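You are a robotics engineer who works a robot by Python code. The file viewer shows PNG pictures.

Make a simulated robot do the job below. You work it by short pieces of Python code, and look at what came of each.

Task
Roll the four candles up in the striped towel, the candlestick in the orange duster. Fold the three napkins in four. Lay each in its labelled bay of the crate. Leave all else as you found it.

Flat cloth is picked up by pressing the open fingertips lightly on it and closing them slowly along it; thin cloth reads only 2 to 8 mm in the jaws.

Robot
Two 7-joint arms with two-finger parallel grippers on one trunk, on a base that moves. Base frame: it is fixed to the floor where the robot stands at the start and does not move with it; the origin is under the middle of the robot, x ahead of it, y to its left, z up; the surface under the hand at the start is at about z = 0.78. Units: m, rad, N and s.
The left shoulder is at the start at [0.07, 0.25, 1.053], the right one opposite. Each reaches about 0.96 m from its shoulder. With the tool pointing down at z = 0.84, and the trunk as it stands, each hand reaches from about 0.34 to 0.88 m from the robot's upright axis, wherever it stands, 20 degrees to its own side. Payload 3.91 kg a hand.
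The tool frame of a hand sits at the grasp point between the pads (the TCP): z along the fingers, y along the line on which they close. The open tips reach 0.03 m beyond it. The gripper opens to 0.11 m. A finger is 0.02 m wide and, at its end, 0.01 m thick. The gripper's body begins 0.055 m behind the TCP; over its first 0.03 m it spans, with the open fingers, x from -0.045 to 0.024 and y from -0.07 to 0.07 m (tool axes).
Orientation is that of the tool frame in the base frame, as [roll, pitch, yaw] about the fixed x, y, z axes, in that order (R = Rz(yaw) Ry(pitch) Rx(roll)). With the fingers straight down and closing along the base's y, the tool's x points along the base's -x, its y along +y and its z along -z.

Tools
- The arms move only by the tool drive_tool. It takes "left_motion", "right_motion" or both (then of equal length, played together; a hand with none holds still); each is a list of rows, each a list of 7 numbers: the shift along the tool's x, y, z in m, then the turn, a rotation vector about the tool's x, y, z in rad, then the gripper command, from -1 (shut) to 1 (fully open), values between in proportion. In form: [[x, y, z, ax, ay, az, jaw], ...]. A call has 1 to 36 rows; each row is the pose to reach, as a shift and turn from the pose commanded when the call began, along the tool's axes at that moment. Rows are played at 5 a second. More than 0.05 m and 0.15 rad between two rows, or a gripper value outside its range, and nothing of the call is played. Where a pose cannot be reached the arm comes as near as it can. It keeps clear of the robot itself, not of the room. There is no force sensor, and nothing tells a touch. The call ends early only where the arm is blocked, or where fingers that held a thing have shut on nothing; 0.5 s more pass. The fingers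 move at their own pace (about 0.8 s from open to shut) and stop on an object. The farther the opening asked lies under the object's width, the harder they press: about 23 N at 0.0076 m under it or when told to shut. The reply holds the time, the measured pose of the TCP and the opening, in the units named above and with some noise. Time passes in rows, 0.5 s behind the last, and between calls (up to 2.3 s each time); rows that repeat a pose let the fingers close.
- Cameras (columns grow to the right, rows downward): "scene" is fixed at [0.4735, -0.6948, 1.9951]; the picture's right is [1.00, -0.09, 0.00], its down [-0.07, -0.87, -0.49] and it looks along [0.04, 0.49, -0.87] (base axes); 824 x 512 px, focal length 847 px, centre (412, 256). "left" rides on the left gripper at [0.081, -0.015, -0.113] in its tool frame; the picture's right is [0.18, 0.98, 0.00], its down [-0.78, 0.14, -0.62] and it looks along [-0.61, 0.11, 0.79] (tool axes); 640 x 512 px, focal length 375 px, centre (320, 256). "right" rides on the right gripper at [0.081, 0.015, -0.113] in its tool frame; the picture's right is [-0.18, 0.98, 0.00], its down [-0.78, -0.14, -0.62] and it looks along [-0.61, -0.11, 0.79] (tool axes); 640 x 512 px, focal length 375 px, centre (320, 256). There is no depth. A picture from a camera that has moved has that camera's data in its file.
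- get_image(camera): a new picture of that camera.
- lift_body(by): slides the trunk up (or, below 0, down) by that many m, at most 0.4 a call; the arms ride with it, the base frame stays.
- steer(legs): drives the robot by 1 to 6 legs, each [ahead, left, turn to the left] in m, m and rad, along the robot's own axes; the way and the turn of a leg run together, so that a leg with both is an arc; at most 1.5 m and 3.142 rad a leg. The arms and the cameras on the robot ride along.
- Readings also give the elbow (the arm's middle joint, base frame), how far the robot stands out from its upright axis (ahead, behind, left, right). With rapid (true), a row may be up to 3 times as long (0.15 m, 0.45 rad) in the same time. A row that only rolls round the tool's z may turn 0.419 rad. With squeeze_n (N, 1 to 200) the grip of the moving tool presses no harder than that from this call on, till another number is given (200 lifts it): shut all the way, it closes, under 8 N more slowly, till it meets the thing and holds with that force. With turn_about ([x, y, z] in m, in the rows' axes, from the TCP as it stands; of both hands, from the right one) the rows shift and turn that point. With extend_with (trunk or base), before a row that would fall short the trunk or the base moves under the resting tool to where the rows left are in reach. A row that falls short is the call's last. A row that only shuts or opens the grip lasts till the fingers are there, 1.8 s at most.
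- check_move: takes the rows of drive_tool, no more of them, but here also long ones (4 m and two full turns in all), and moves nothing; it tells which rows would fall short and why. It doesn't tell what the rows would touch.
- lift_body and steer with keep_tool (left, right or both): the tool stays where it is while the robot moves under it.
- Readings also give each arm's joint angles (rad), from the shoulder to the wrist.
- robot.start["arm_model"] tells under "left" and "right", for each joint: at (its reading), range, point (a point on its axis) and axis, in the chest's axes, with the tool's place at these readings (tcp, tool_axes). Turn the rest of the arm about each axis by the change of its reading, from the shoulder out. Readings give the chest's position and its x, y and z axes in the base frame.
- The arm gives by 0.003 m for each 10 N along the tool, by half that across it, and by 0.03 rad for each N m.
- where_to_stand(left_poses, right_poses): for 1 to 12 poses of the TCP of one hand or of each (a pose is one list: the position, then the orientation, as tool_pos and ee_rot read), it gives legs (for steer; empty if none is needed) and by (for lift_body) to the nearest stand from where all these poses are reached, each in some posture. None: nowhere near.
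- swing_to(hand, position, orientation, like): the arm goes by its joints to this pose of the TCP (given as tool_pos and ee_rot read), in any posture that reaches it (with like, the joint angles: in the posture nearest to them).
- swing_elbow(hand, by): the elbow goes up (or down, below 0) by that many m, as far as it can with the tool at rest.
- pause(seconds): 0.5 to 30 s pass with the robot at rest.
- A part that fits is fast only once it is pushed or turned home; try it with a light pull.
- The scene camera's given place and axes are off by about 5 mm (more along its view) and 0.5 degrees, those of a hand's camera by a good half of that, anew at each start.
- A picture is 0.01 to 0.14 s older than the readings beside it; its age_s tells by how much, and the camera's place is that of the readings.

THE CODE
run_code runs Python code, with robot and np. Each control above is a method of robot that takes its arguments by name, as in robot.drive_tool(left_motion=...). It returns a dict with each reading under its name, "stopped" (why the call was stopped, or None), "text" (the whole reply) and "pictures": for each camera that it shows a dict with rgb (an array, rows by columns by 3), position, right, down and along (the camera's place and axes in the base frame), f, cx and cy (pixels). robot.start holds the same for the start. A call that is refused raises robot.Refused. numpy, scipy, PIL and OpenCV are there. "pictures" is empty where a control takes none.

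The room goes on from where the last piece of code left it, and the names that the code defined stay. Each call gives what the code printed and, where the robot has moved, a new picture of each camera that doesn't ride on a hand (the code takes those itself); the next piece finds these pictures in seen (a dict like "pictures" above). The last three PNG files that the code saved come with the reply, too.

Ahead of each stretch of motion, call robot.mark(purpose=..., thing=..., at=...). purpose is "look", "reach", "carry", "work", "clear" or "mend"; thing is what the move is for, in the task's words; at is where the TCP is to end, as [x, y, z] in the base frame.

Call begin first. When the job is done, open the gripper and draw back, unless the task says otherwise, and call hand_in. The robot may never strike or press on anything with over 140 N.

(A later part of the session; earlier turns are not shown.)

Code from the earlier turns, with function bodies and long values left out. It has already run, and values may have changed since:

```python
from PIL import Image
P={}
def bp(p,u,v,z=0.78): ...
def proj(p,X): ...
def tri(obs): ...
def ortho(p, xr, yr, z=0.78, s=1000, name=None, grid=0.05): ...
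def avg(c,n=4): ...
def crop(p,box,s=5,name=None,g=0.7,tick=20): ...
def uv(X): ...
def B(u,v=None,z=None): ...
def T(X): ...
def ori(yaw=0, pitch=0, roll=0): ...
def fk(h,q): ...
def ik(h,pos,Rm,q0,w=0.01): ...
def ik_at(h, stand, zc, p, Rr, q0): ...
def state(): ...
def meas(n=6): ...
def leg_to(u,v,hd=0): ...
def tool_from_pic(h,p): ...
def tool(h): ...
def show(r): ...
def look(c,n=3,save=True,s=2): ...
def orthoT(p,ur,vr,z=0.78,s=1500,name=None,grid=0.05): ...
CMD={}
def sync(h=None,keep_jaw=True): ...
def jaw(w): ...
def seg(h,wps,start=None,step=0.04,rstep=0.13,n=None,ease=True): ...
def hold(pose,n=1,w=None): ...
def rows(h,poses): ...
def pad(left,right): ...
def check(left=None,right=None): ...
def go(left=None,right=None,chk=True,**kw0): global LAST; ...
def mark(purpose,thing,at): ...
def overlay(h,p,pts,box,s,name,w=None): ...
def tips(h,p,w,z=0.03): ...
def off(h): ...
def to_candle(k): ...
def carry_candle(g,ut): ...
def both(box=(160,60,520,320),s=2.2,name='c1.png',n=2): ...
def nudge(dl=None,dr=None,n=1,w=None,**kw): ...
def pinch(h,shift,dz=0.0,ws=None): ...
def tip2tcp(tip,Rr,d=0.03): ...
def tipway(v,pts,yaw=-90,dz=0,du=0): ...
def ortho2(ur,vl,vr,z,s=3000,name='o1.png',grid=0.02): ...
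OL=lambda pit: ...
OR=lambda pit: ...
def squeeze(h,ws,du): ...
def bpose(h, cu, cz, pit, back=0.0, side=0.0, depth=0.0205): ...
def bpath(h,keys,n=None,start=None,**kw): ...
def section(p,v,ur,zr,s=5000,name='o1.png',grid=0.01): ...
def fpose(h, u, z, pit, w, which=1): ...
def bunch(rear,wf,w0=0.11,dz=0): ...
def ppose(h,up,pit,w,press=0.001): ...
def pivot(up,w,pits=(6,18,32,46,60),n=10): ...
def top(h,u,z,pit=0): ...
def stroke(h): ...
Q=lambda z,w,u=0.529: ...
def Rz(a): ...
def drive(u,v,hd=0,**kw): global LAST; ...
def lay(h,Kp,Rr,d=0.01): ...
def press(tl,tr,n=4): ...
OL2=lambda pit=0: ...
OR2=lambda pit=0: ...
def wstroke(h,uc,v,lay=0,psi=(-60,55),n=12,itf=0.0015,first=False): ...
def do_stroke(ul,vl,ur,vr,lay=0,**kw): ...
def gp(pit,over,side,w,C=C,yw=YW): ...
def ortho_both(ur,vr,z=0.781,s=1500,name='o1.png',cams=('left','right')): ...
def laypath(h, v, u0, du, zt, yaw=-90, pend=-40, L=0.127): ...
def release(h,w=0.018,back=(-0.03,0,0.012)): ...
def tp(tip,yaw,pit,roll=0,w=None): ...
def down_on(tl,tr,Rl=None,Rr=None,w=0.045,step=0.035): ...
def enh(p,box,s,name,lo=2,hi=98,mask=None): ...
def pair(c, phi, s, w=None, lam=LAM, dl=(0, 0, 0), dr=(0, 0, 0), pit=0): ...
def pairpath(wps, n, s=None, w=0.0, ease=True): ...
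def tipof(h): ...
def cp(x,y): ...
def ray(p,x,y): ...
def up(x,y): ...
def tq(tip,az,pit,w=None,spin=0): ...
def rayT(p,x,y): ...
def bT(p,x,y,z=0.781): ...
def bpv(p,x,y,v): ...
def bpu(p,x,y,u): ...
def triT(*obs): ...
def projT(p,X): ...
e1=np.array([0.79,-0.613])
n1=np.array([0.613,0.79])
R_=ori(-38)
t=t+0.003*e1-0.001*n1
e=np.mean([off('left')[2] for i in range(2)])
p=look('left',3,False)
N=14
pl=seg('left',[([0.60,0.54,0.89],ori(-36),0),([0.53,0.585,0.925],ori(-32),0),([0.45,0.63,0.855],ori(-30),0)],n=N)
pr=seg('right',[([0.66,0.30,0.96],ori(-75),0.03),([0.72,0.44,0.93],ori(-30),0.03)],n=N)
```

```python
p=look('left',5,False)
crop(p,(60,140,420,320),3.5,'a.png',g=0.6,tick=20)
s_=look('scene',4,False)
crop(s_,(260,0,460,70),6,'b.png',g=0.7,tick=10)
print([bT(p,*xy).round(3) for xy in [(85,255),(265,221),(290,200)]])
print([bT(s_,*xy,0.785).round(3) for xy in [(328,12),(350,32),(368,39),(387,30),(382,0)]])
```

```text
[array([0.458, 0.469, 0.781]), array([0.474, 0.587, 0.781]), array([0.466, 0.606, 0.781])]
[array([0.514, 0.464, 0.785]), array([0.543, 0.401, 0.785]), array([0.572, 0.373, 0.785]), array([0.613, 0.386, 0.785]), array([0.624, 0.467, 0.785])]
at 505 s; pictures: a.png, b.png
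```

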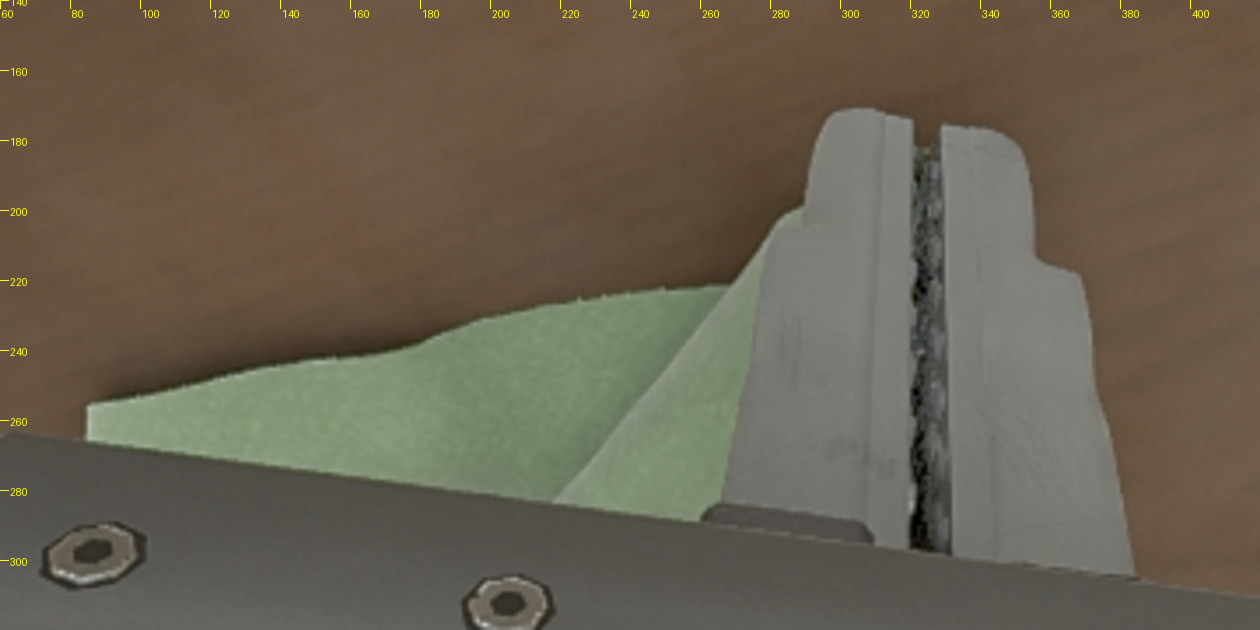

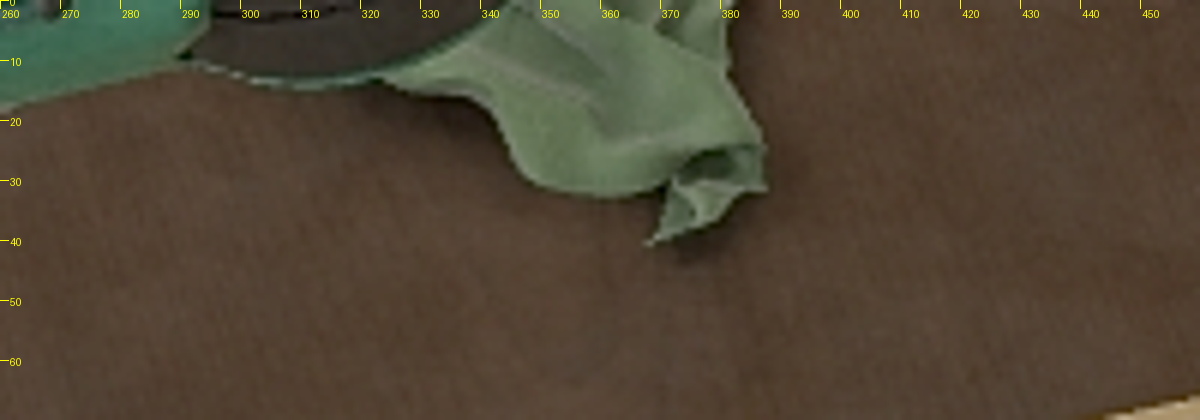

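```python
mark('mend','green napkin',[0.585,0.495,0.93])
pr=seg('right',[([0.585,0.495,0.93],ori(-30),0.03)],step=0.035)
go(None,pr)
p=look('right',4,True,2)
orthoT(P['right'],(0.42,0.72),(0.33,0.68),0.783,3000,'o1.png')
```

```text
t 506.9 stopped None
left [0.4503 0.6307 0.8548] yaw,roll,pitch [-30.1  -0.2   0. ] open 0.0017 q [ 1.76  0.52 -1.82  1.98  1.66 -1.36  0.78] elb [0.33 0.98 1.12]
right [0.5853 0.4941 0.9305] yaw,roll,pitch [-30.   -0.4  -0.2] open 0.0319 q [ 1.9   0.43 -1.85  1.6  -1.29  1.43 -1.37] elb [0.44 0.15 1.17]
base [-0.0313  0.493 ] 0.136 chest z 1.0555
 err left [ 0.2  0.5 -0.3] mm [-0.16  0.01 -0.17]
 err right [ 0.3 -1.3 -0. ] mm [-0.25 -0.24  0.02]
at 507 s; pictures: scene, right.png, o1.png
```

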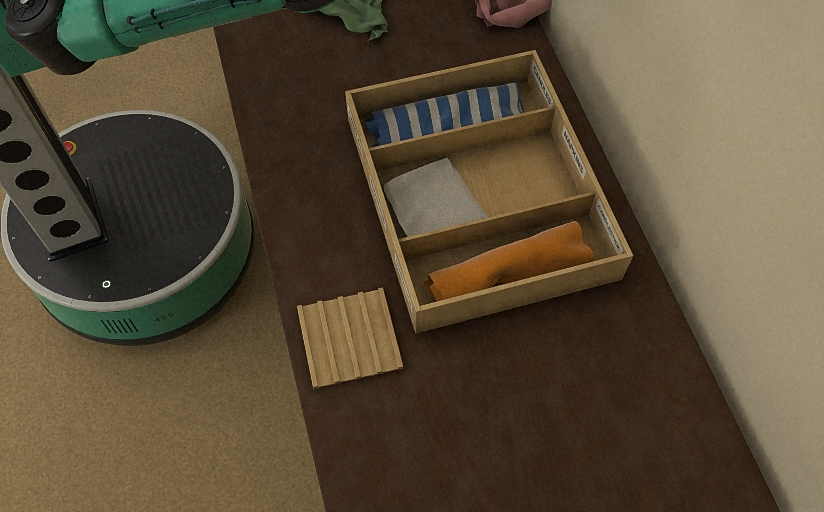

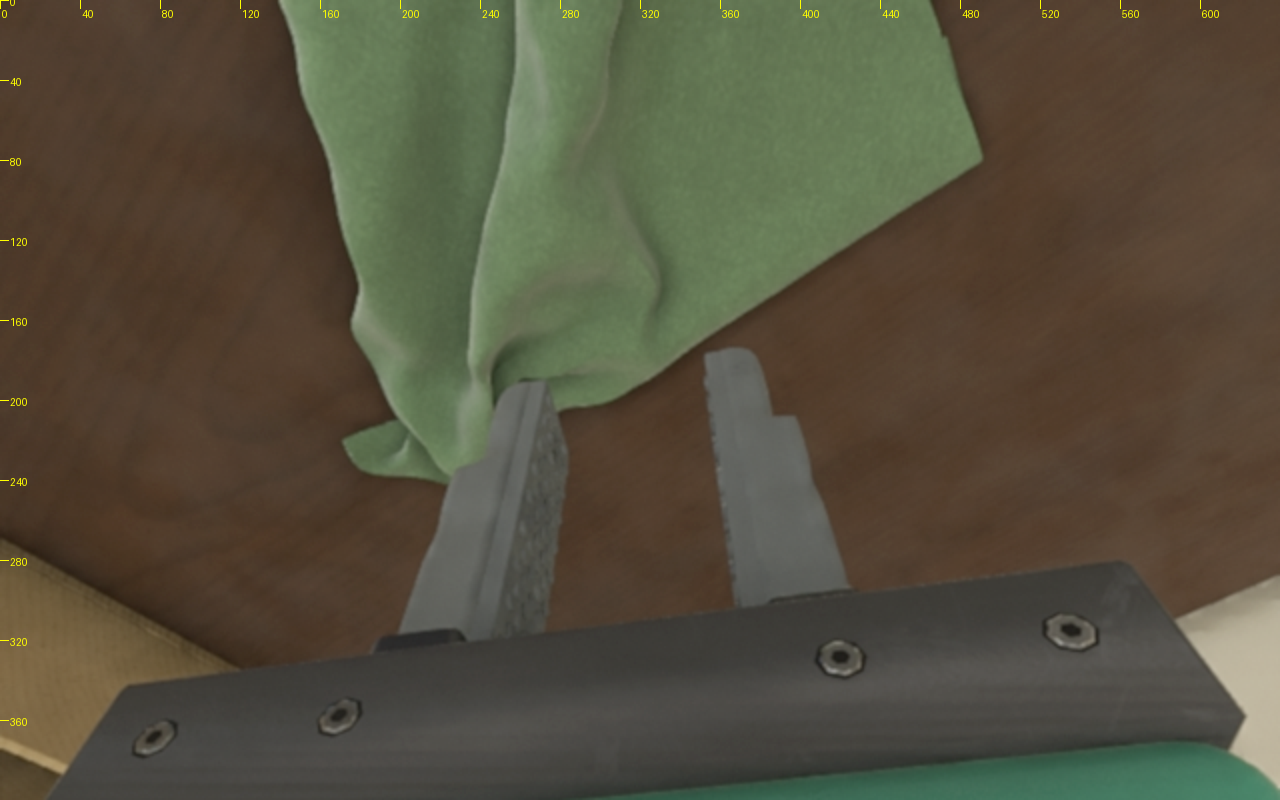

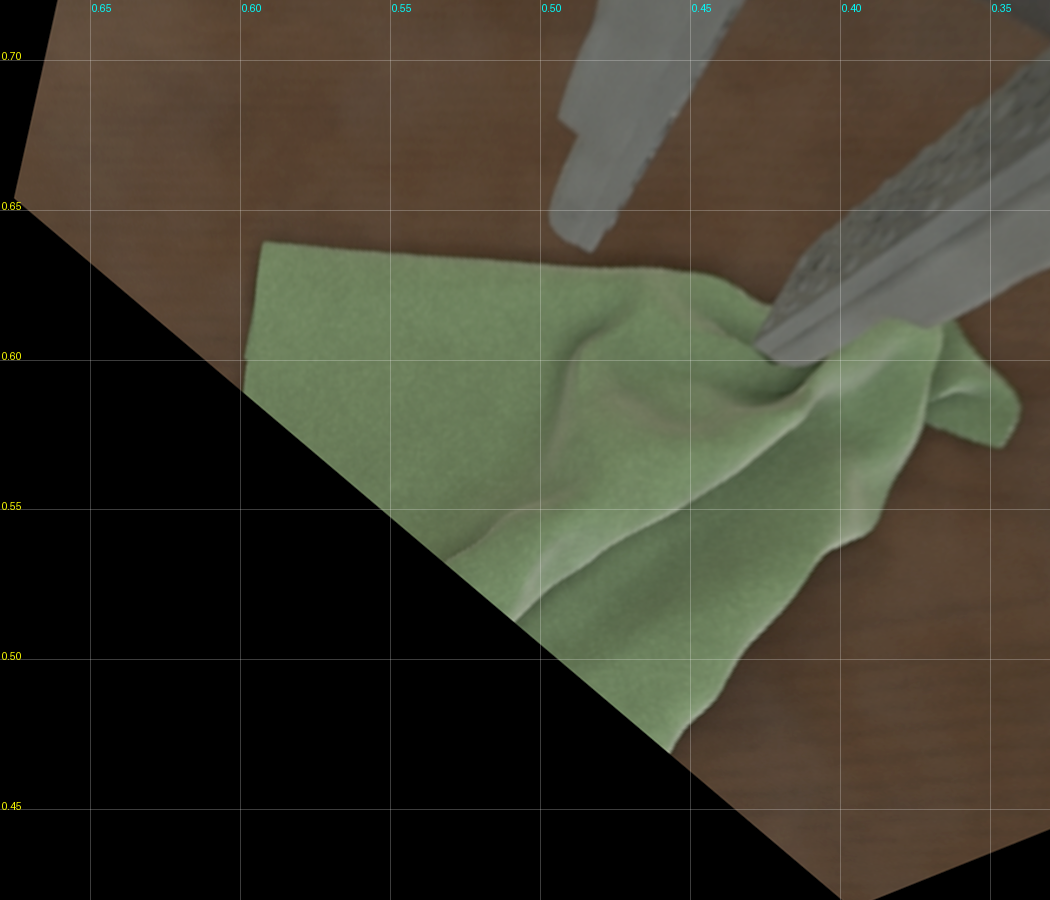

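```python
mark('mend','green napkin',[0.72,0.66,1.18])
pl=seg('left',[([0.49,0.63,0.98],ori(-40,-5),0),([0.60,0.645,1.14],ori(-70,-15),0),([0.72,0.66,1.18],ori(-90,-22),0)],step=0.032)
N=len(pl)
pr=seg('right',[([0.62,0.33,0.96],ori(-30),0.03)],n=6)
print(N,check(pl,pr))
go(pl,pr)
p=look('left',4,True,2)
```

```text
16 every row is in reach
t 511.3 stopped None
left [0.7196 0.6615 1.1798] yaw,roll,pitch [-89.7  -0.3 -21.9] open 0.0017 q [ 2.02  0.19 -1.56  0.9   1.65 -1.6  -0.97] elb [0.35 0.85 1.23]
right [0.6209 0.3299 0.9609] yaw,roll,pitch [-30.    0.   -0.1] open 0.0319 q [ 1.96  0.75 -1.87  1.64 -1.3   1.52 -1.65] elb [0.39 0.04 1.17]
base [-0.0313  0.493 ] 0.136 chest z 1.0558
 err left [-0.7  0.4 -0.3] mm [-0.25  0.15  0.04]
 err right [ 0.8 -0.8  0. ] mm [ 0.09 -0.08  0.11]
at 514 s; pictures: scene, left.png
```

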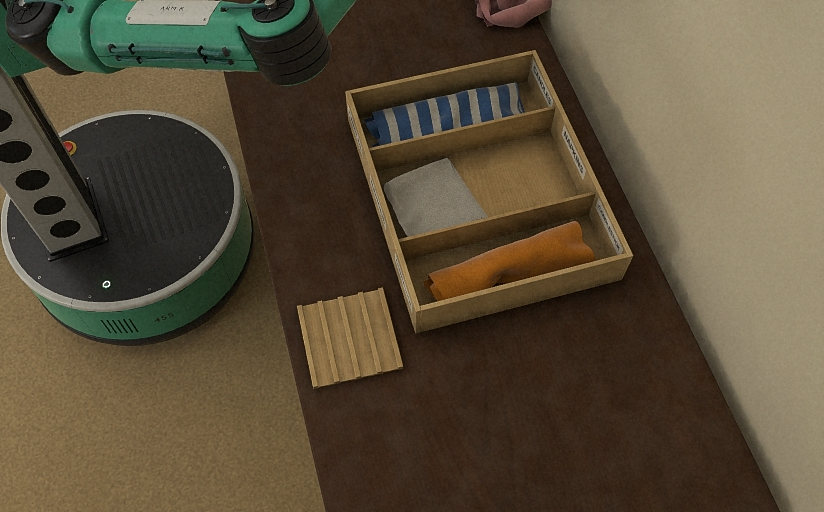

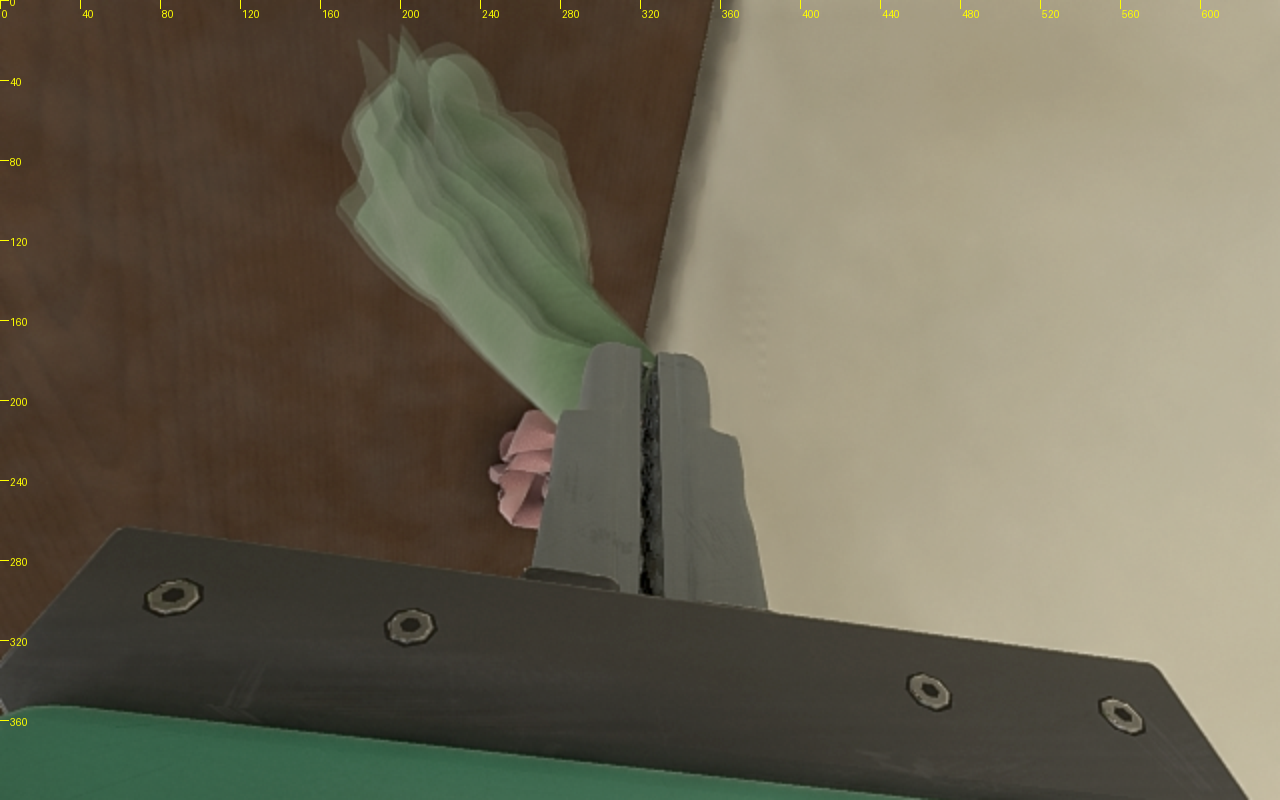

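```python
ps=[robot.get_image(camera='left')['pictures']['left'] for i in range(3)]
ims=[crop(q,(140,0,360,230),2.4,g=0.7,tick=40) for q in ps]
I=Image.new('RGB',(sum(i.width for i in ims),ims[0].height))
for k,i in enumerate(ims): I.paste(i,(k*i.width,0))
I.save('a.png')
```

```text
at 516 s; pictures: a.png
```

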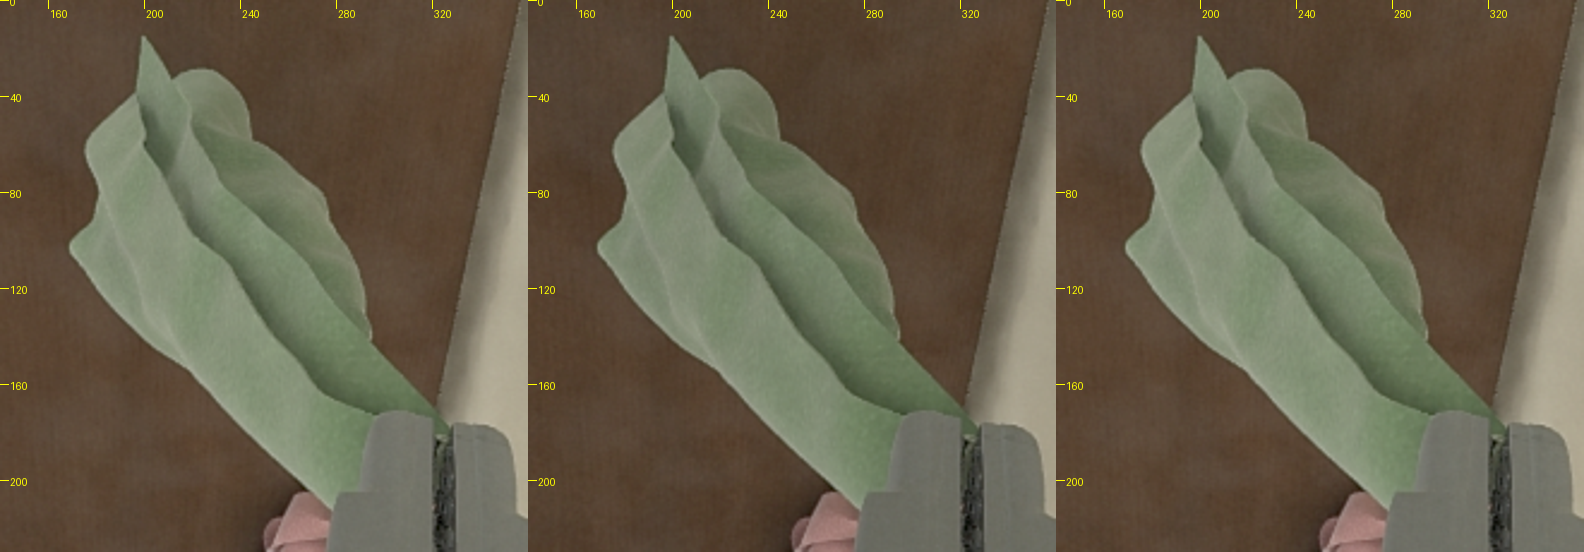

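```python
mark('mend','green napkin',[0.39,0.67,0.86])
pl=seg('left',[([0.66,0.662,1.125],ori(-90,-20),0),([0.56,0.665,1.025],ori(-90,-14),0),([0.46,0.668,0.92],ori(-90,-6),0),([0.39,0.67,0.86],ori(-90,0),0)],step=0.028)
N=len(pl)
pr=hold(CMD['right'],N-8)+seg('right',[([0.635,0.56,0.95],ori(-30),0.03)],n=9)
print(N,check(pl,pr))
go(pl,pr)
p=look('right',4,True,2)
orthoT(P['right'],(0.48,0.82),(0.45,0.85),0.783,2800,'o1.png')
```

```text
18 every row is in reach
t 520.4 stopped None
left [0.3899 0.6702 0.8599] yaw,roll,pitch [-89.9  -0.3   0.1] open 0.0017 q [ 1.74  0.67 -1.77  2.19  1.62 -1.41 -0.2 ] elb [0.29 1.02 1.11]
right [0.6356 0.5609 0.951 ] yaw,roll,pitch [-30.   -0.2  -0.2] open 0.0319 q [ 1.87  0.23 -1.83  1.28 -1.24  1.48 -1.48] elb [0.46 0.23 1.17]
base [-0.0313  0.493 ] 0.136 chest z 1.0556
 err left [ 0.  -0.4 -0.2] mm [-0.2   0.08  0.05]
 err right [0.5 0.6 0.6] mm [-0.08 -0.11  0.07]
at 521 s; pictures: scene, right.png, o1.png
```

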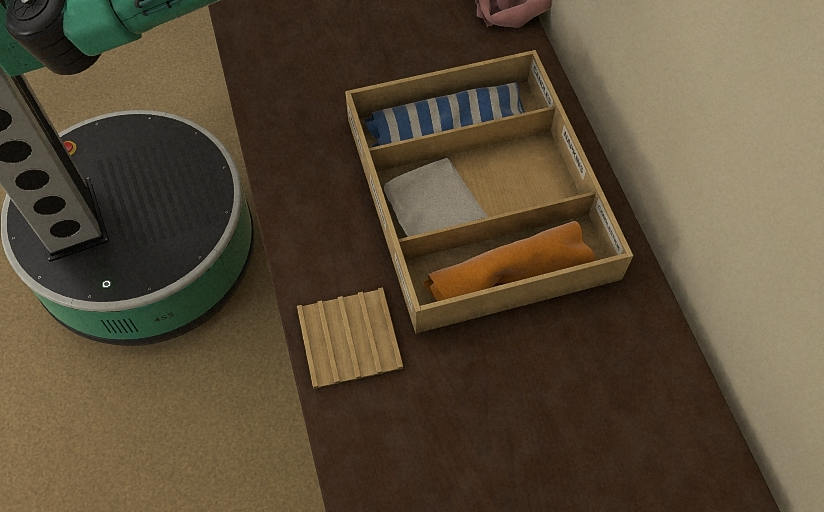

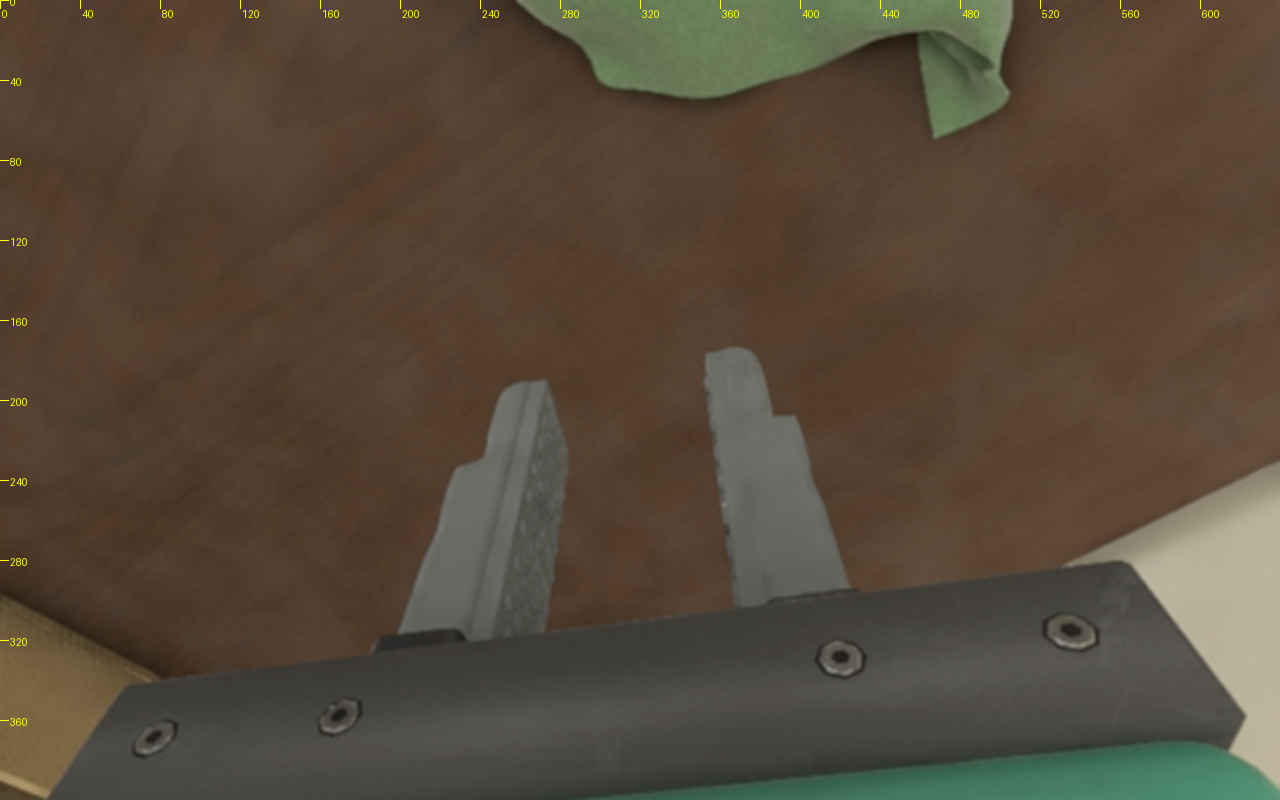

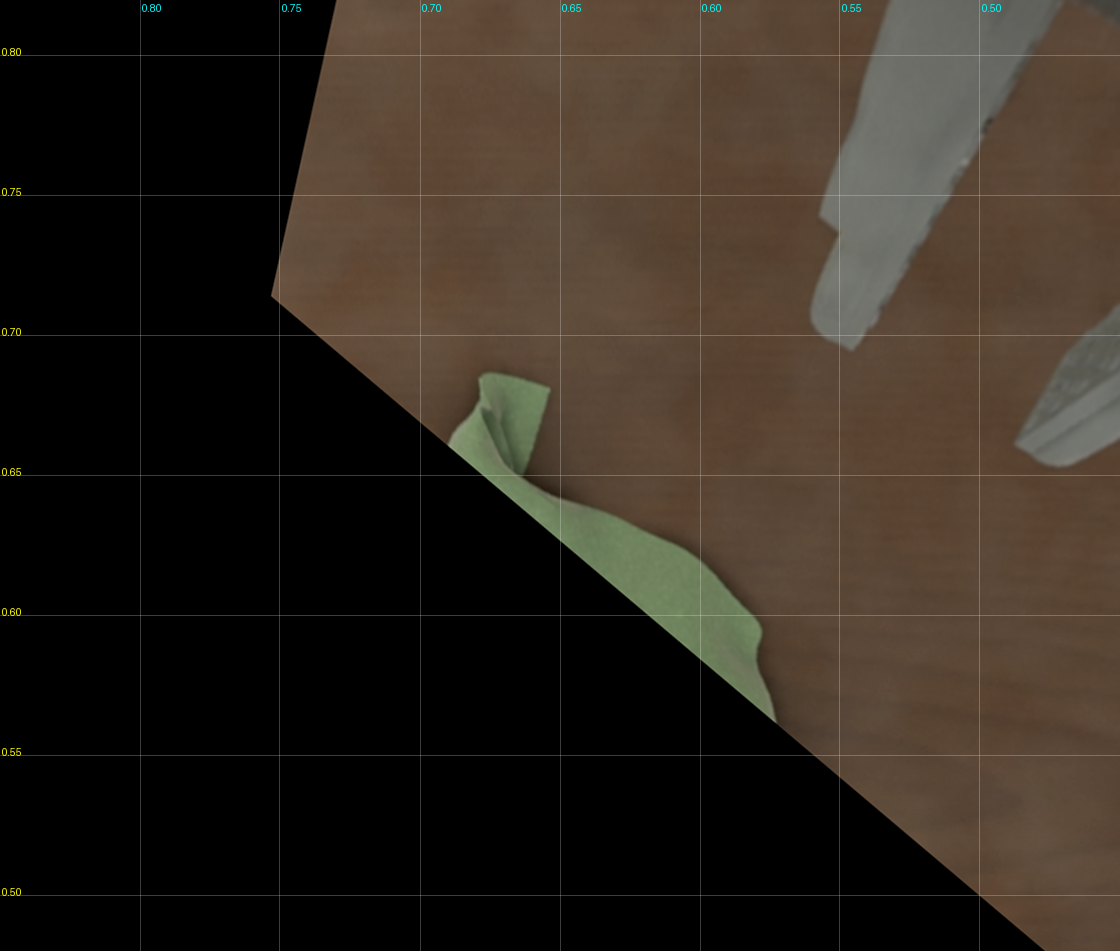

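```python
p=look('left',4,True,2)
ortho_both((0.33,0.72),(0.48,0.82),0.783,2000);import os;os.remove('_t.png')
```

```text
at 521 s; pictures: left.png, o1.png
```

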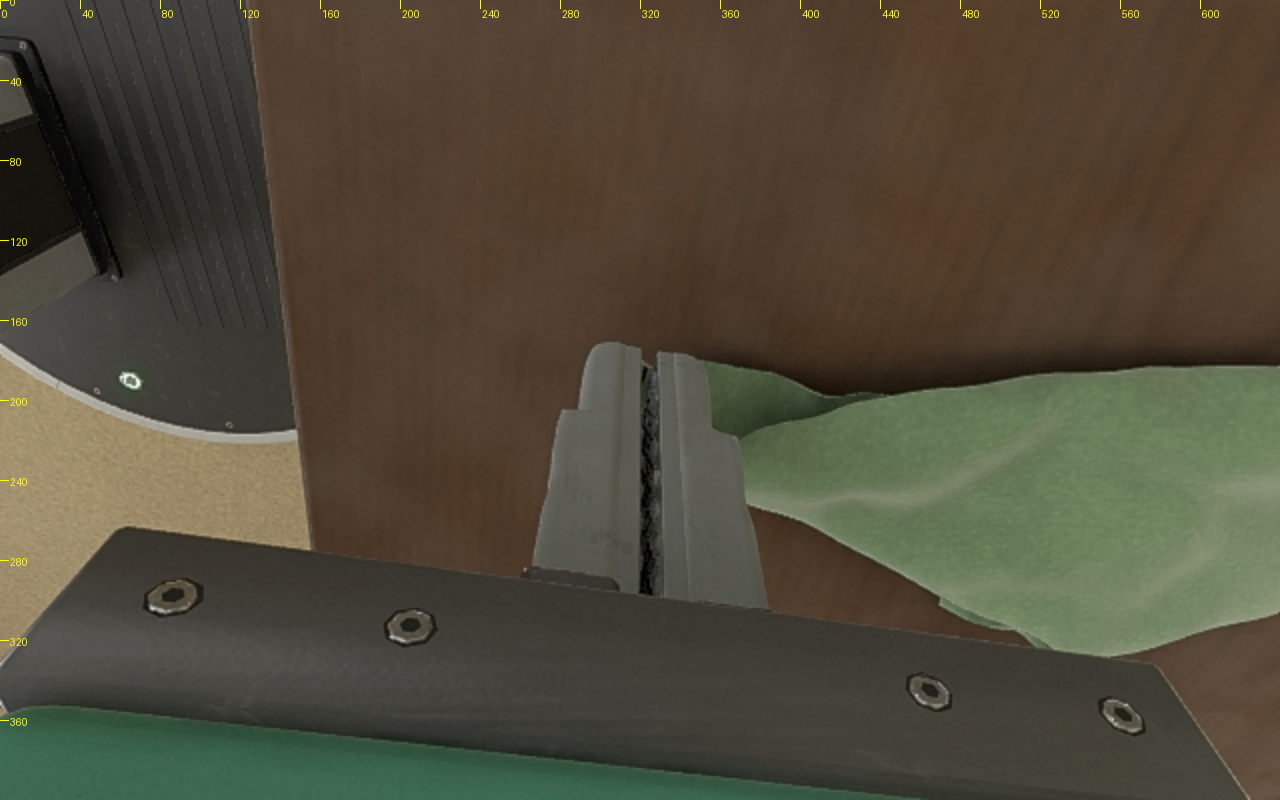

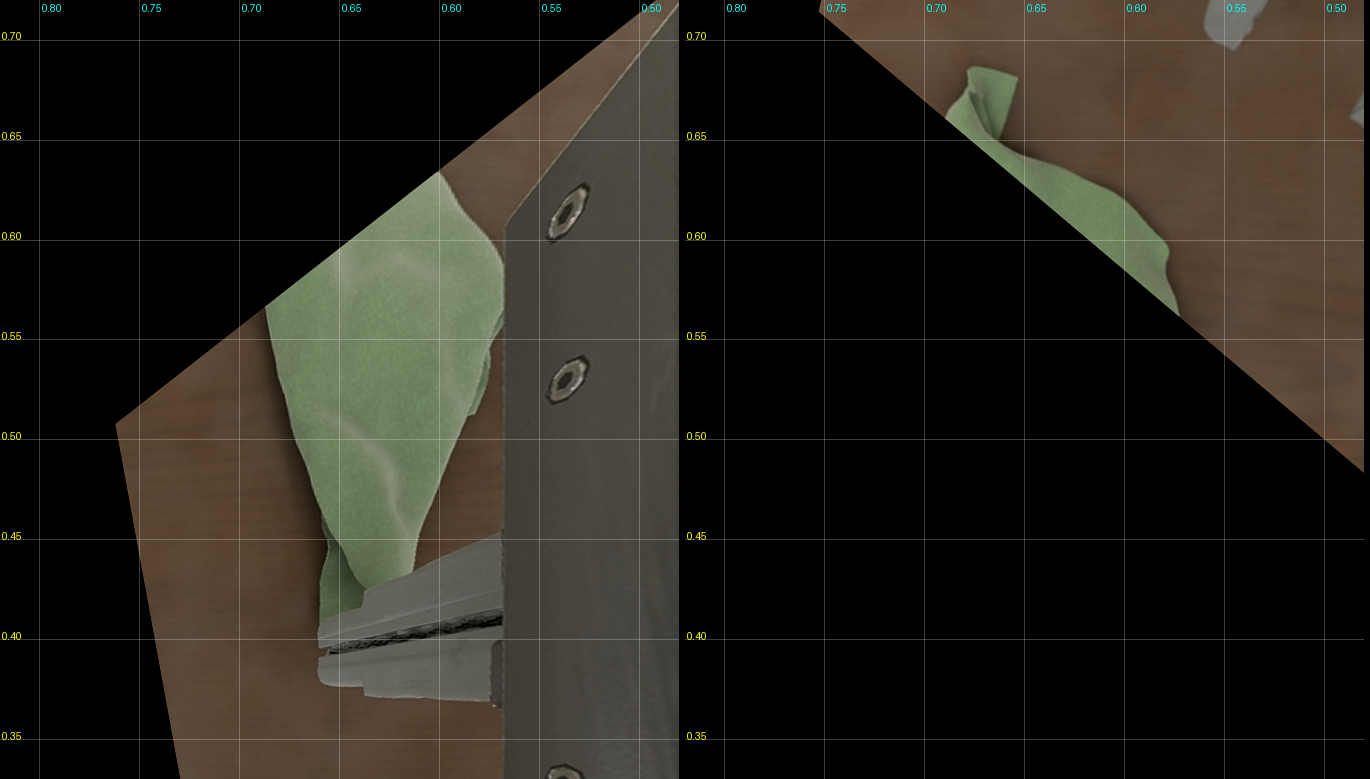

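```python
mark('mend','green napkin',[0.575,0.585,0.89])
tl=tipof('left');print(tl)
pl=seg('left',[tp([0.39,0.67,0.83],-90,-18,0,0)],n=5)
pr=seg('right',[([0.578,0.585,0.89],ori(-25),0.03)],n=5)
print(check(pl,pr))
go(pl,pr)
p=look('right',4,True,2)
orthoT(P['right'],(0.46,0.72),(0.50,0.76),0.785,3600,'o1.png')
```

```text
[0.39   0.6695 0.8298]
every row is in reach
t 522.7 stopped None
left [0.3801 0.671  0.859 ] yaw,roll,pitch [-89.8  -0.3 -17.8] open 0.0017 q [ 1.75  0.7  -1.8   2.39  1.26 -1.38  0.02] elb [0.28 1.03 1.11]
right [0.5785 0.5844 0.8905] yaw,roll,pitch [-24.9  -0.1  -0.2] open 0.0319 q [ 1.82  0.23 -1.85  1.47 -1.31  1.38 -1.39] elb [0.46 0.24 1.15]
base [-0.0313  0.493 ] 0.136 chest z 1.0556
 err left [-0.7  0.1  0.3] mm [-0.25  0.24  0.03]
 err right [ 0.3 -1.   0.2] mm [-0.   -0.2   0.18]
at 523 s; pictures: scene, right.png, o1.png
```

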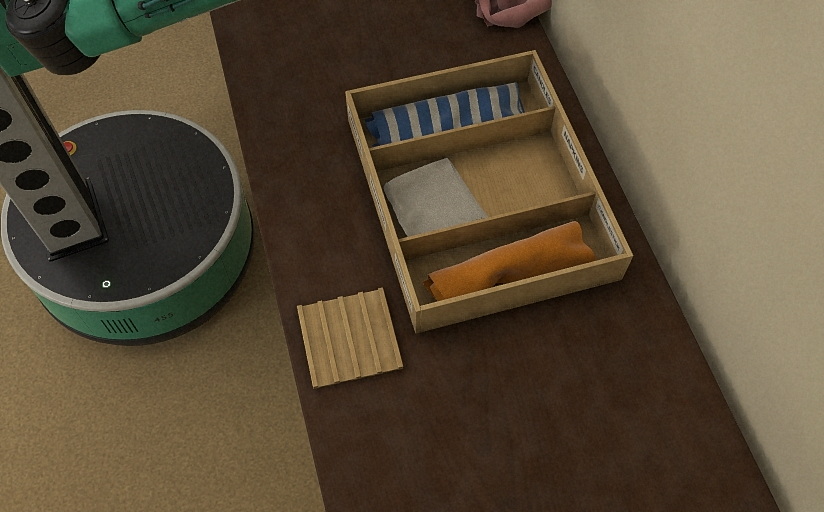

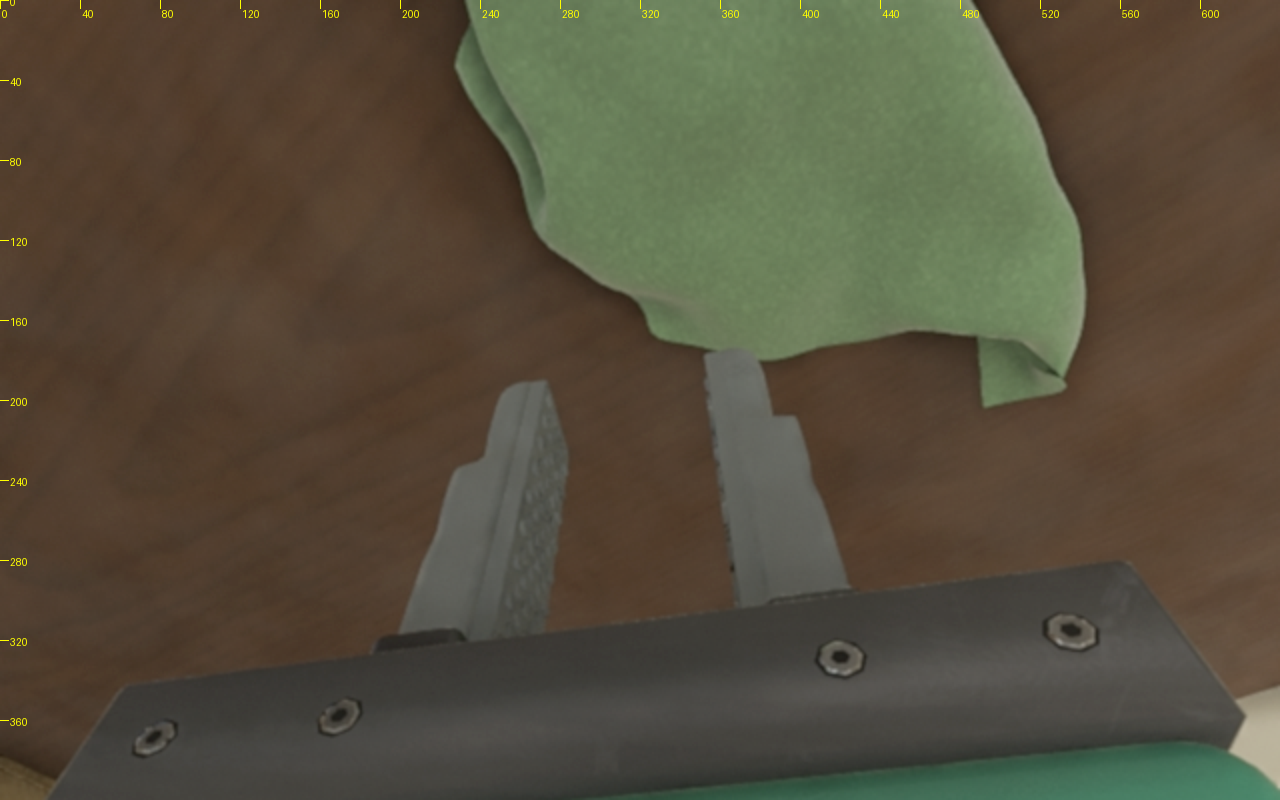

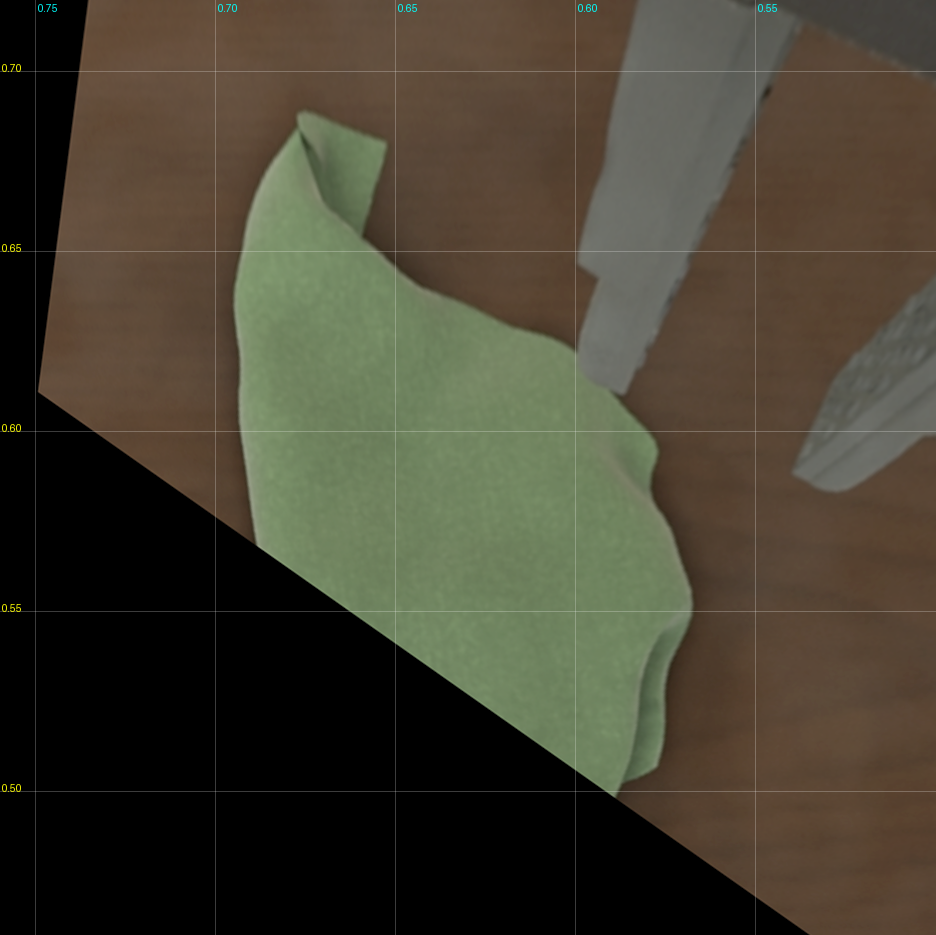

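```python
def sph(p,x,y,c,r):
    o,d=rayT(p,x,y);d=d/np.linalg.norm(d);b=d@(o-c);q=b*b-((o-c)@(o-c)-r*r)
    return o+d*(-b+np.sqrt(max(q,0)))
g=np.array([0.731,0.661,1.152])
for nm,xy,r in [('D?',(169,102),0.245),('A',(199,15),0.355),('bump',(224,29),0.25),('l2',(175,62),0.28),('r1',(275,80),0.15),('r2',(245,58),0.19)]:
    print(nm,(sph(ps[-1],*xy,g,r)-g).round(3))
pR=P['right']
print([bT(pR,*xy,0.79).round(3) for xy in [(228,33),(270,120),(327,167),(492,203)]])
pl_=look('left',4,False)
crop(pl_,(320,160,640,360),4.5,'a.png',g=0.7)
crop(pR,(200,0,360,180),5,'b.png',g=0.7)
```

```text
D? [-0.045 -0.04  -0.238]
A [-0.002  0.014 -0.355]
bump [ 0.004  0.021 -0.249]
l2 [-0.035 -0.016 -0.277]
r1 [ 0.021  0.01  -0.148]
r2 [ 0.009  0.013 -0.189]
[array([0.507, 0.579, 0.79 ]), array([0.552, 0.569, 0.79 ]), array([0.594, 0.579, 0.79 ]), array([0.676, 0.652, 0.79 ])]
at 523 s; pictures: a.png, b.png
```

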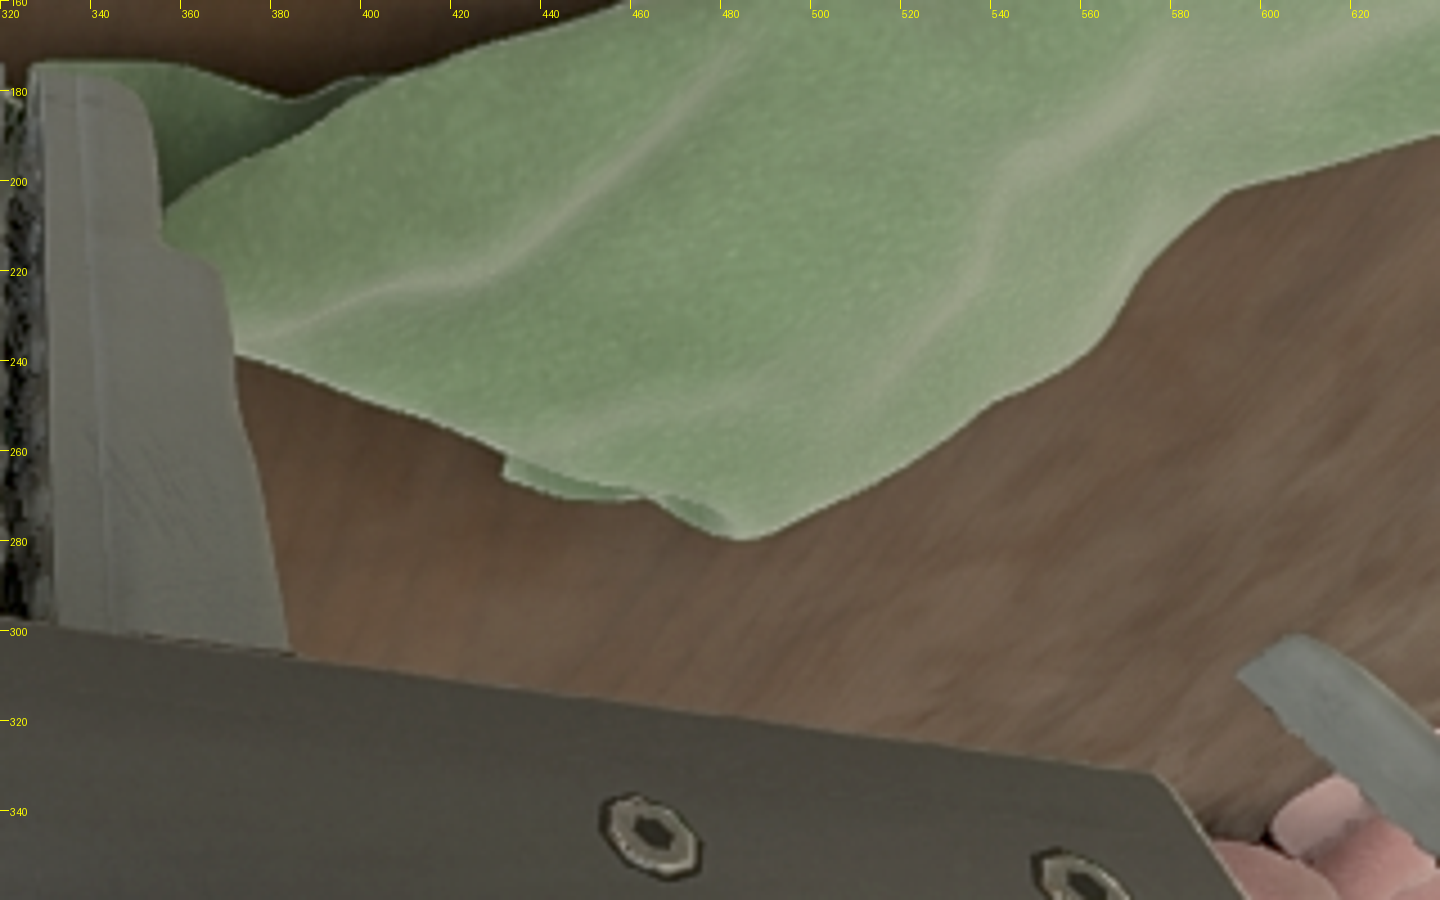

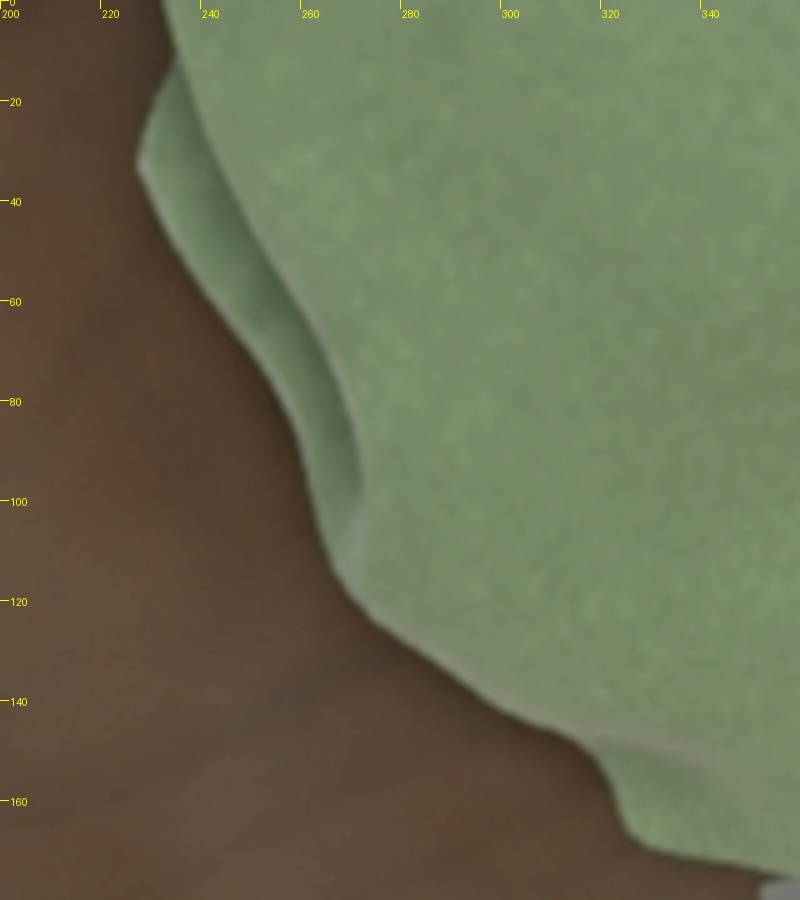

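```python
for nm,a,b in [('D',(431.5,265.5),(228,33)),('f3',(486,280),(270,120)),('k',(593,202),(327,167))]:
    X,e=triT((pl_,*a),(pR,*b));print(nm,X.round(3),np.round(e,4), np.linalg.norm(X-np.array([0.39,0.67,0.83])).round(3))
```

```text
D [0.51  0.582 0.785] [0.0043 0.0043] 0.155
f3 [0.552 0.577 0.802] [0.0051 0.0051] 0.189
k [0.592 0.621 0.812] [0.0368 0.0368] 0.209
at 523 s; pictures: none, as the robot has not moved
```

```python
mark('mend','green napkin',[0.72,0.77,0.87])
pl=seg('left',[tp([0.44,0.675,0.94],-90,-12,0,0),tp([0.53,0.69,1.008],-95,-5,0,0),tp([0.625,0.73,0.962],-105,0,0,0),tp([0.72,0.77,0.84],-115,0,0,0)],step=0.028)
N=len(pl)
pl=hold(CMD['left'],2)+pl
pr=seg('right',[([0.55,0.48,0.92],ori(-55),0.03),([0.48,0.46,0.93],ori(-105),0.03),([0.50,0.56,0.91],ori(-135),0.03)],n=N+2)
for a,b in zip(pl,pr): print(a[0].round(2),b[0].round(2))
print(check(pl,pr))
```

```text
[0.38 0.67 0.86] [0.58 0.57 0.89]
[0.38 0.67 0.86] [0.57 0.55 0.9 ]
[0.38 0.67 0.87] [0.57 0.53 0.91]
[0.39 0.67 0.9 ] [0.56 0.51 0.91]
[0.4  0.67 0.92] [0.56 0.49 0.92]
[0.42 0.67 0.95] [0.55 0.48 0.92]
[0.43 0.67 0.97] [0.54 0.48 0.92]
[0.45 0.68 0.99] [0.54 0.47 0.92]
[0.47 0.68 1.01] [0.53 0.47 0.92]
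[0.49 0.68 1.03] [0.52 0.47 0.93]
[0.52 0.69 1.04] [0.51 0.47 0.93]
[0.54 0.69 1.04] [0.5  0.46 0.93]
[0.57 0.7  1.03] [0.49 0.46 0.93]
[0.59 0.71 1.02] [0.48 0.46 0.93]
[0.61 0.72 1.  ] [0.48 0.46 0.93]
[0.63 0.73 0.99] [0.48 0.46 0.93]
[0.65 0.74 0.97] [0.48 0.47 0.93]
[0.67 0.75 0.95] [0.48 0.48 0.93]
[0.69 0.76 0.93] [0.49 0.5  0.92]
[0.7  0.76 0.91] [0.49 0.52 0.92]
[0.71 0.77 0.88] [0.5  0.55 0.91]
[0.72 0.77 0.87] [0.5  0.56 0.91]
every row is in reach
at 523 s; pictures: scene
```

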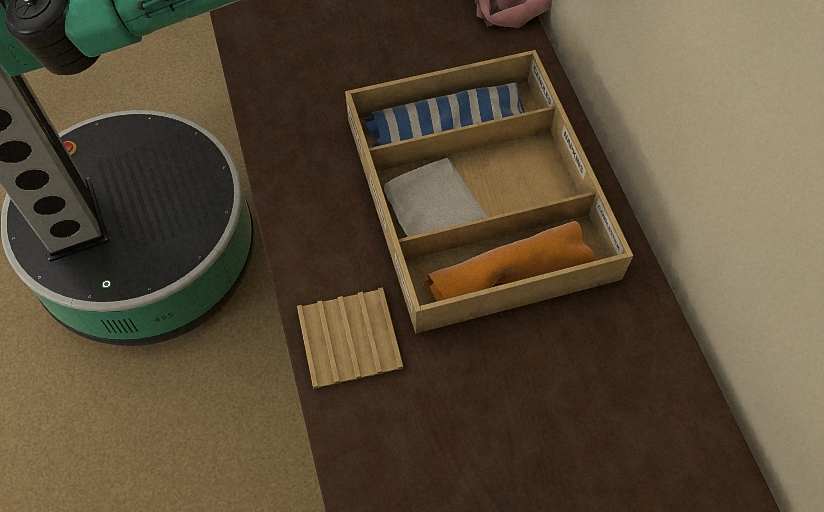

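```python
pr=seg('right',[([0.55,0.48,0.92],ori(-55),0.03),([0.50,0.48,0.93],ori(-105),0.03),([0.54,0.60,0.91],ori(-135),0.03)],n=N+3)
go(pl,pr)
p=look('right',4,True,2)
orthoT(P['right'],(0.44,0.72),(0.50,0.78),0.785,3400,'o1.png')
```

```text
t 527.8 stopped None
left [0.7196 0.7709 0.8693] yaw,roll,pitch [-114.8   -0.3   -0.1] open 0.0017 q [ 1.64  0.33 -1.7   0.92  1.69 -1.52 -1.56] elb [0.37 0.91 1.08]
right [0.5403 0.5994 0.9115] yaw,roll,pitch [-134.8    0.     0. ] open 0.0319 q [ 1.99  0.17 -2.    1.56 -1.14  1.26  0.57] elb [0.44 0.26 1.21]
base [-0.0313  0.493 ] 0.136 chest z 1.0562
 err left [-0.6  0.1 -1. ] mm [-0.28 -0.01  0.12]
 err right [-0.7 -0.7  0.9] mm [0.09 0.03 0.23]
at 528 s; pictures: scene, right.png, o1.png
```

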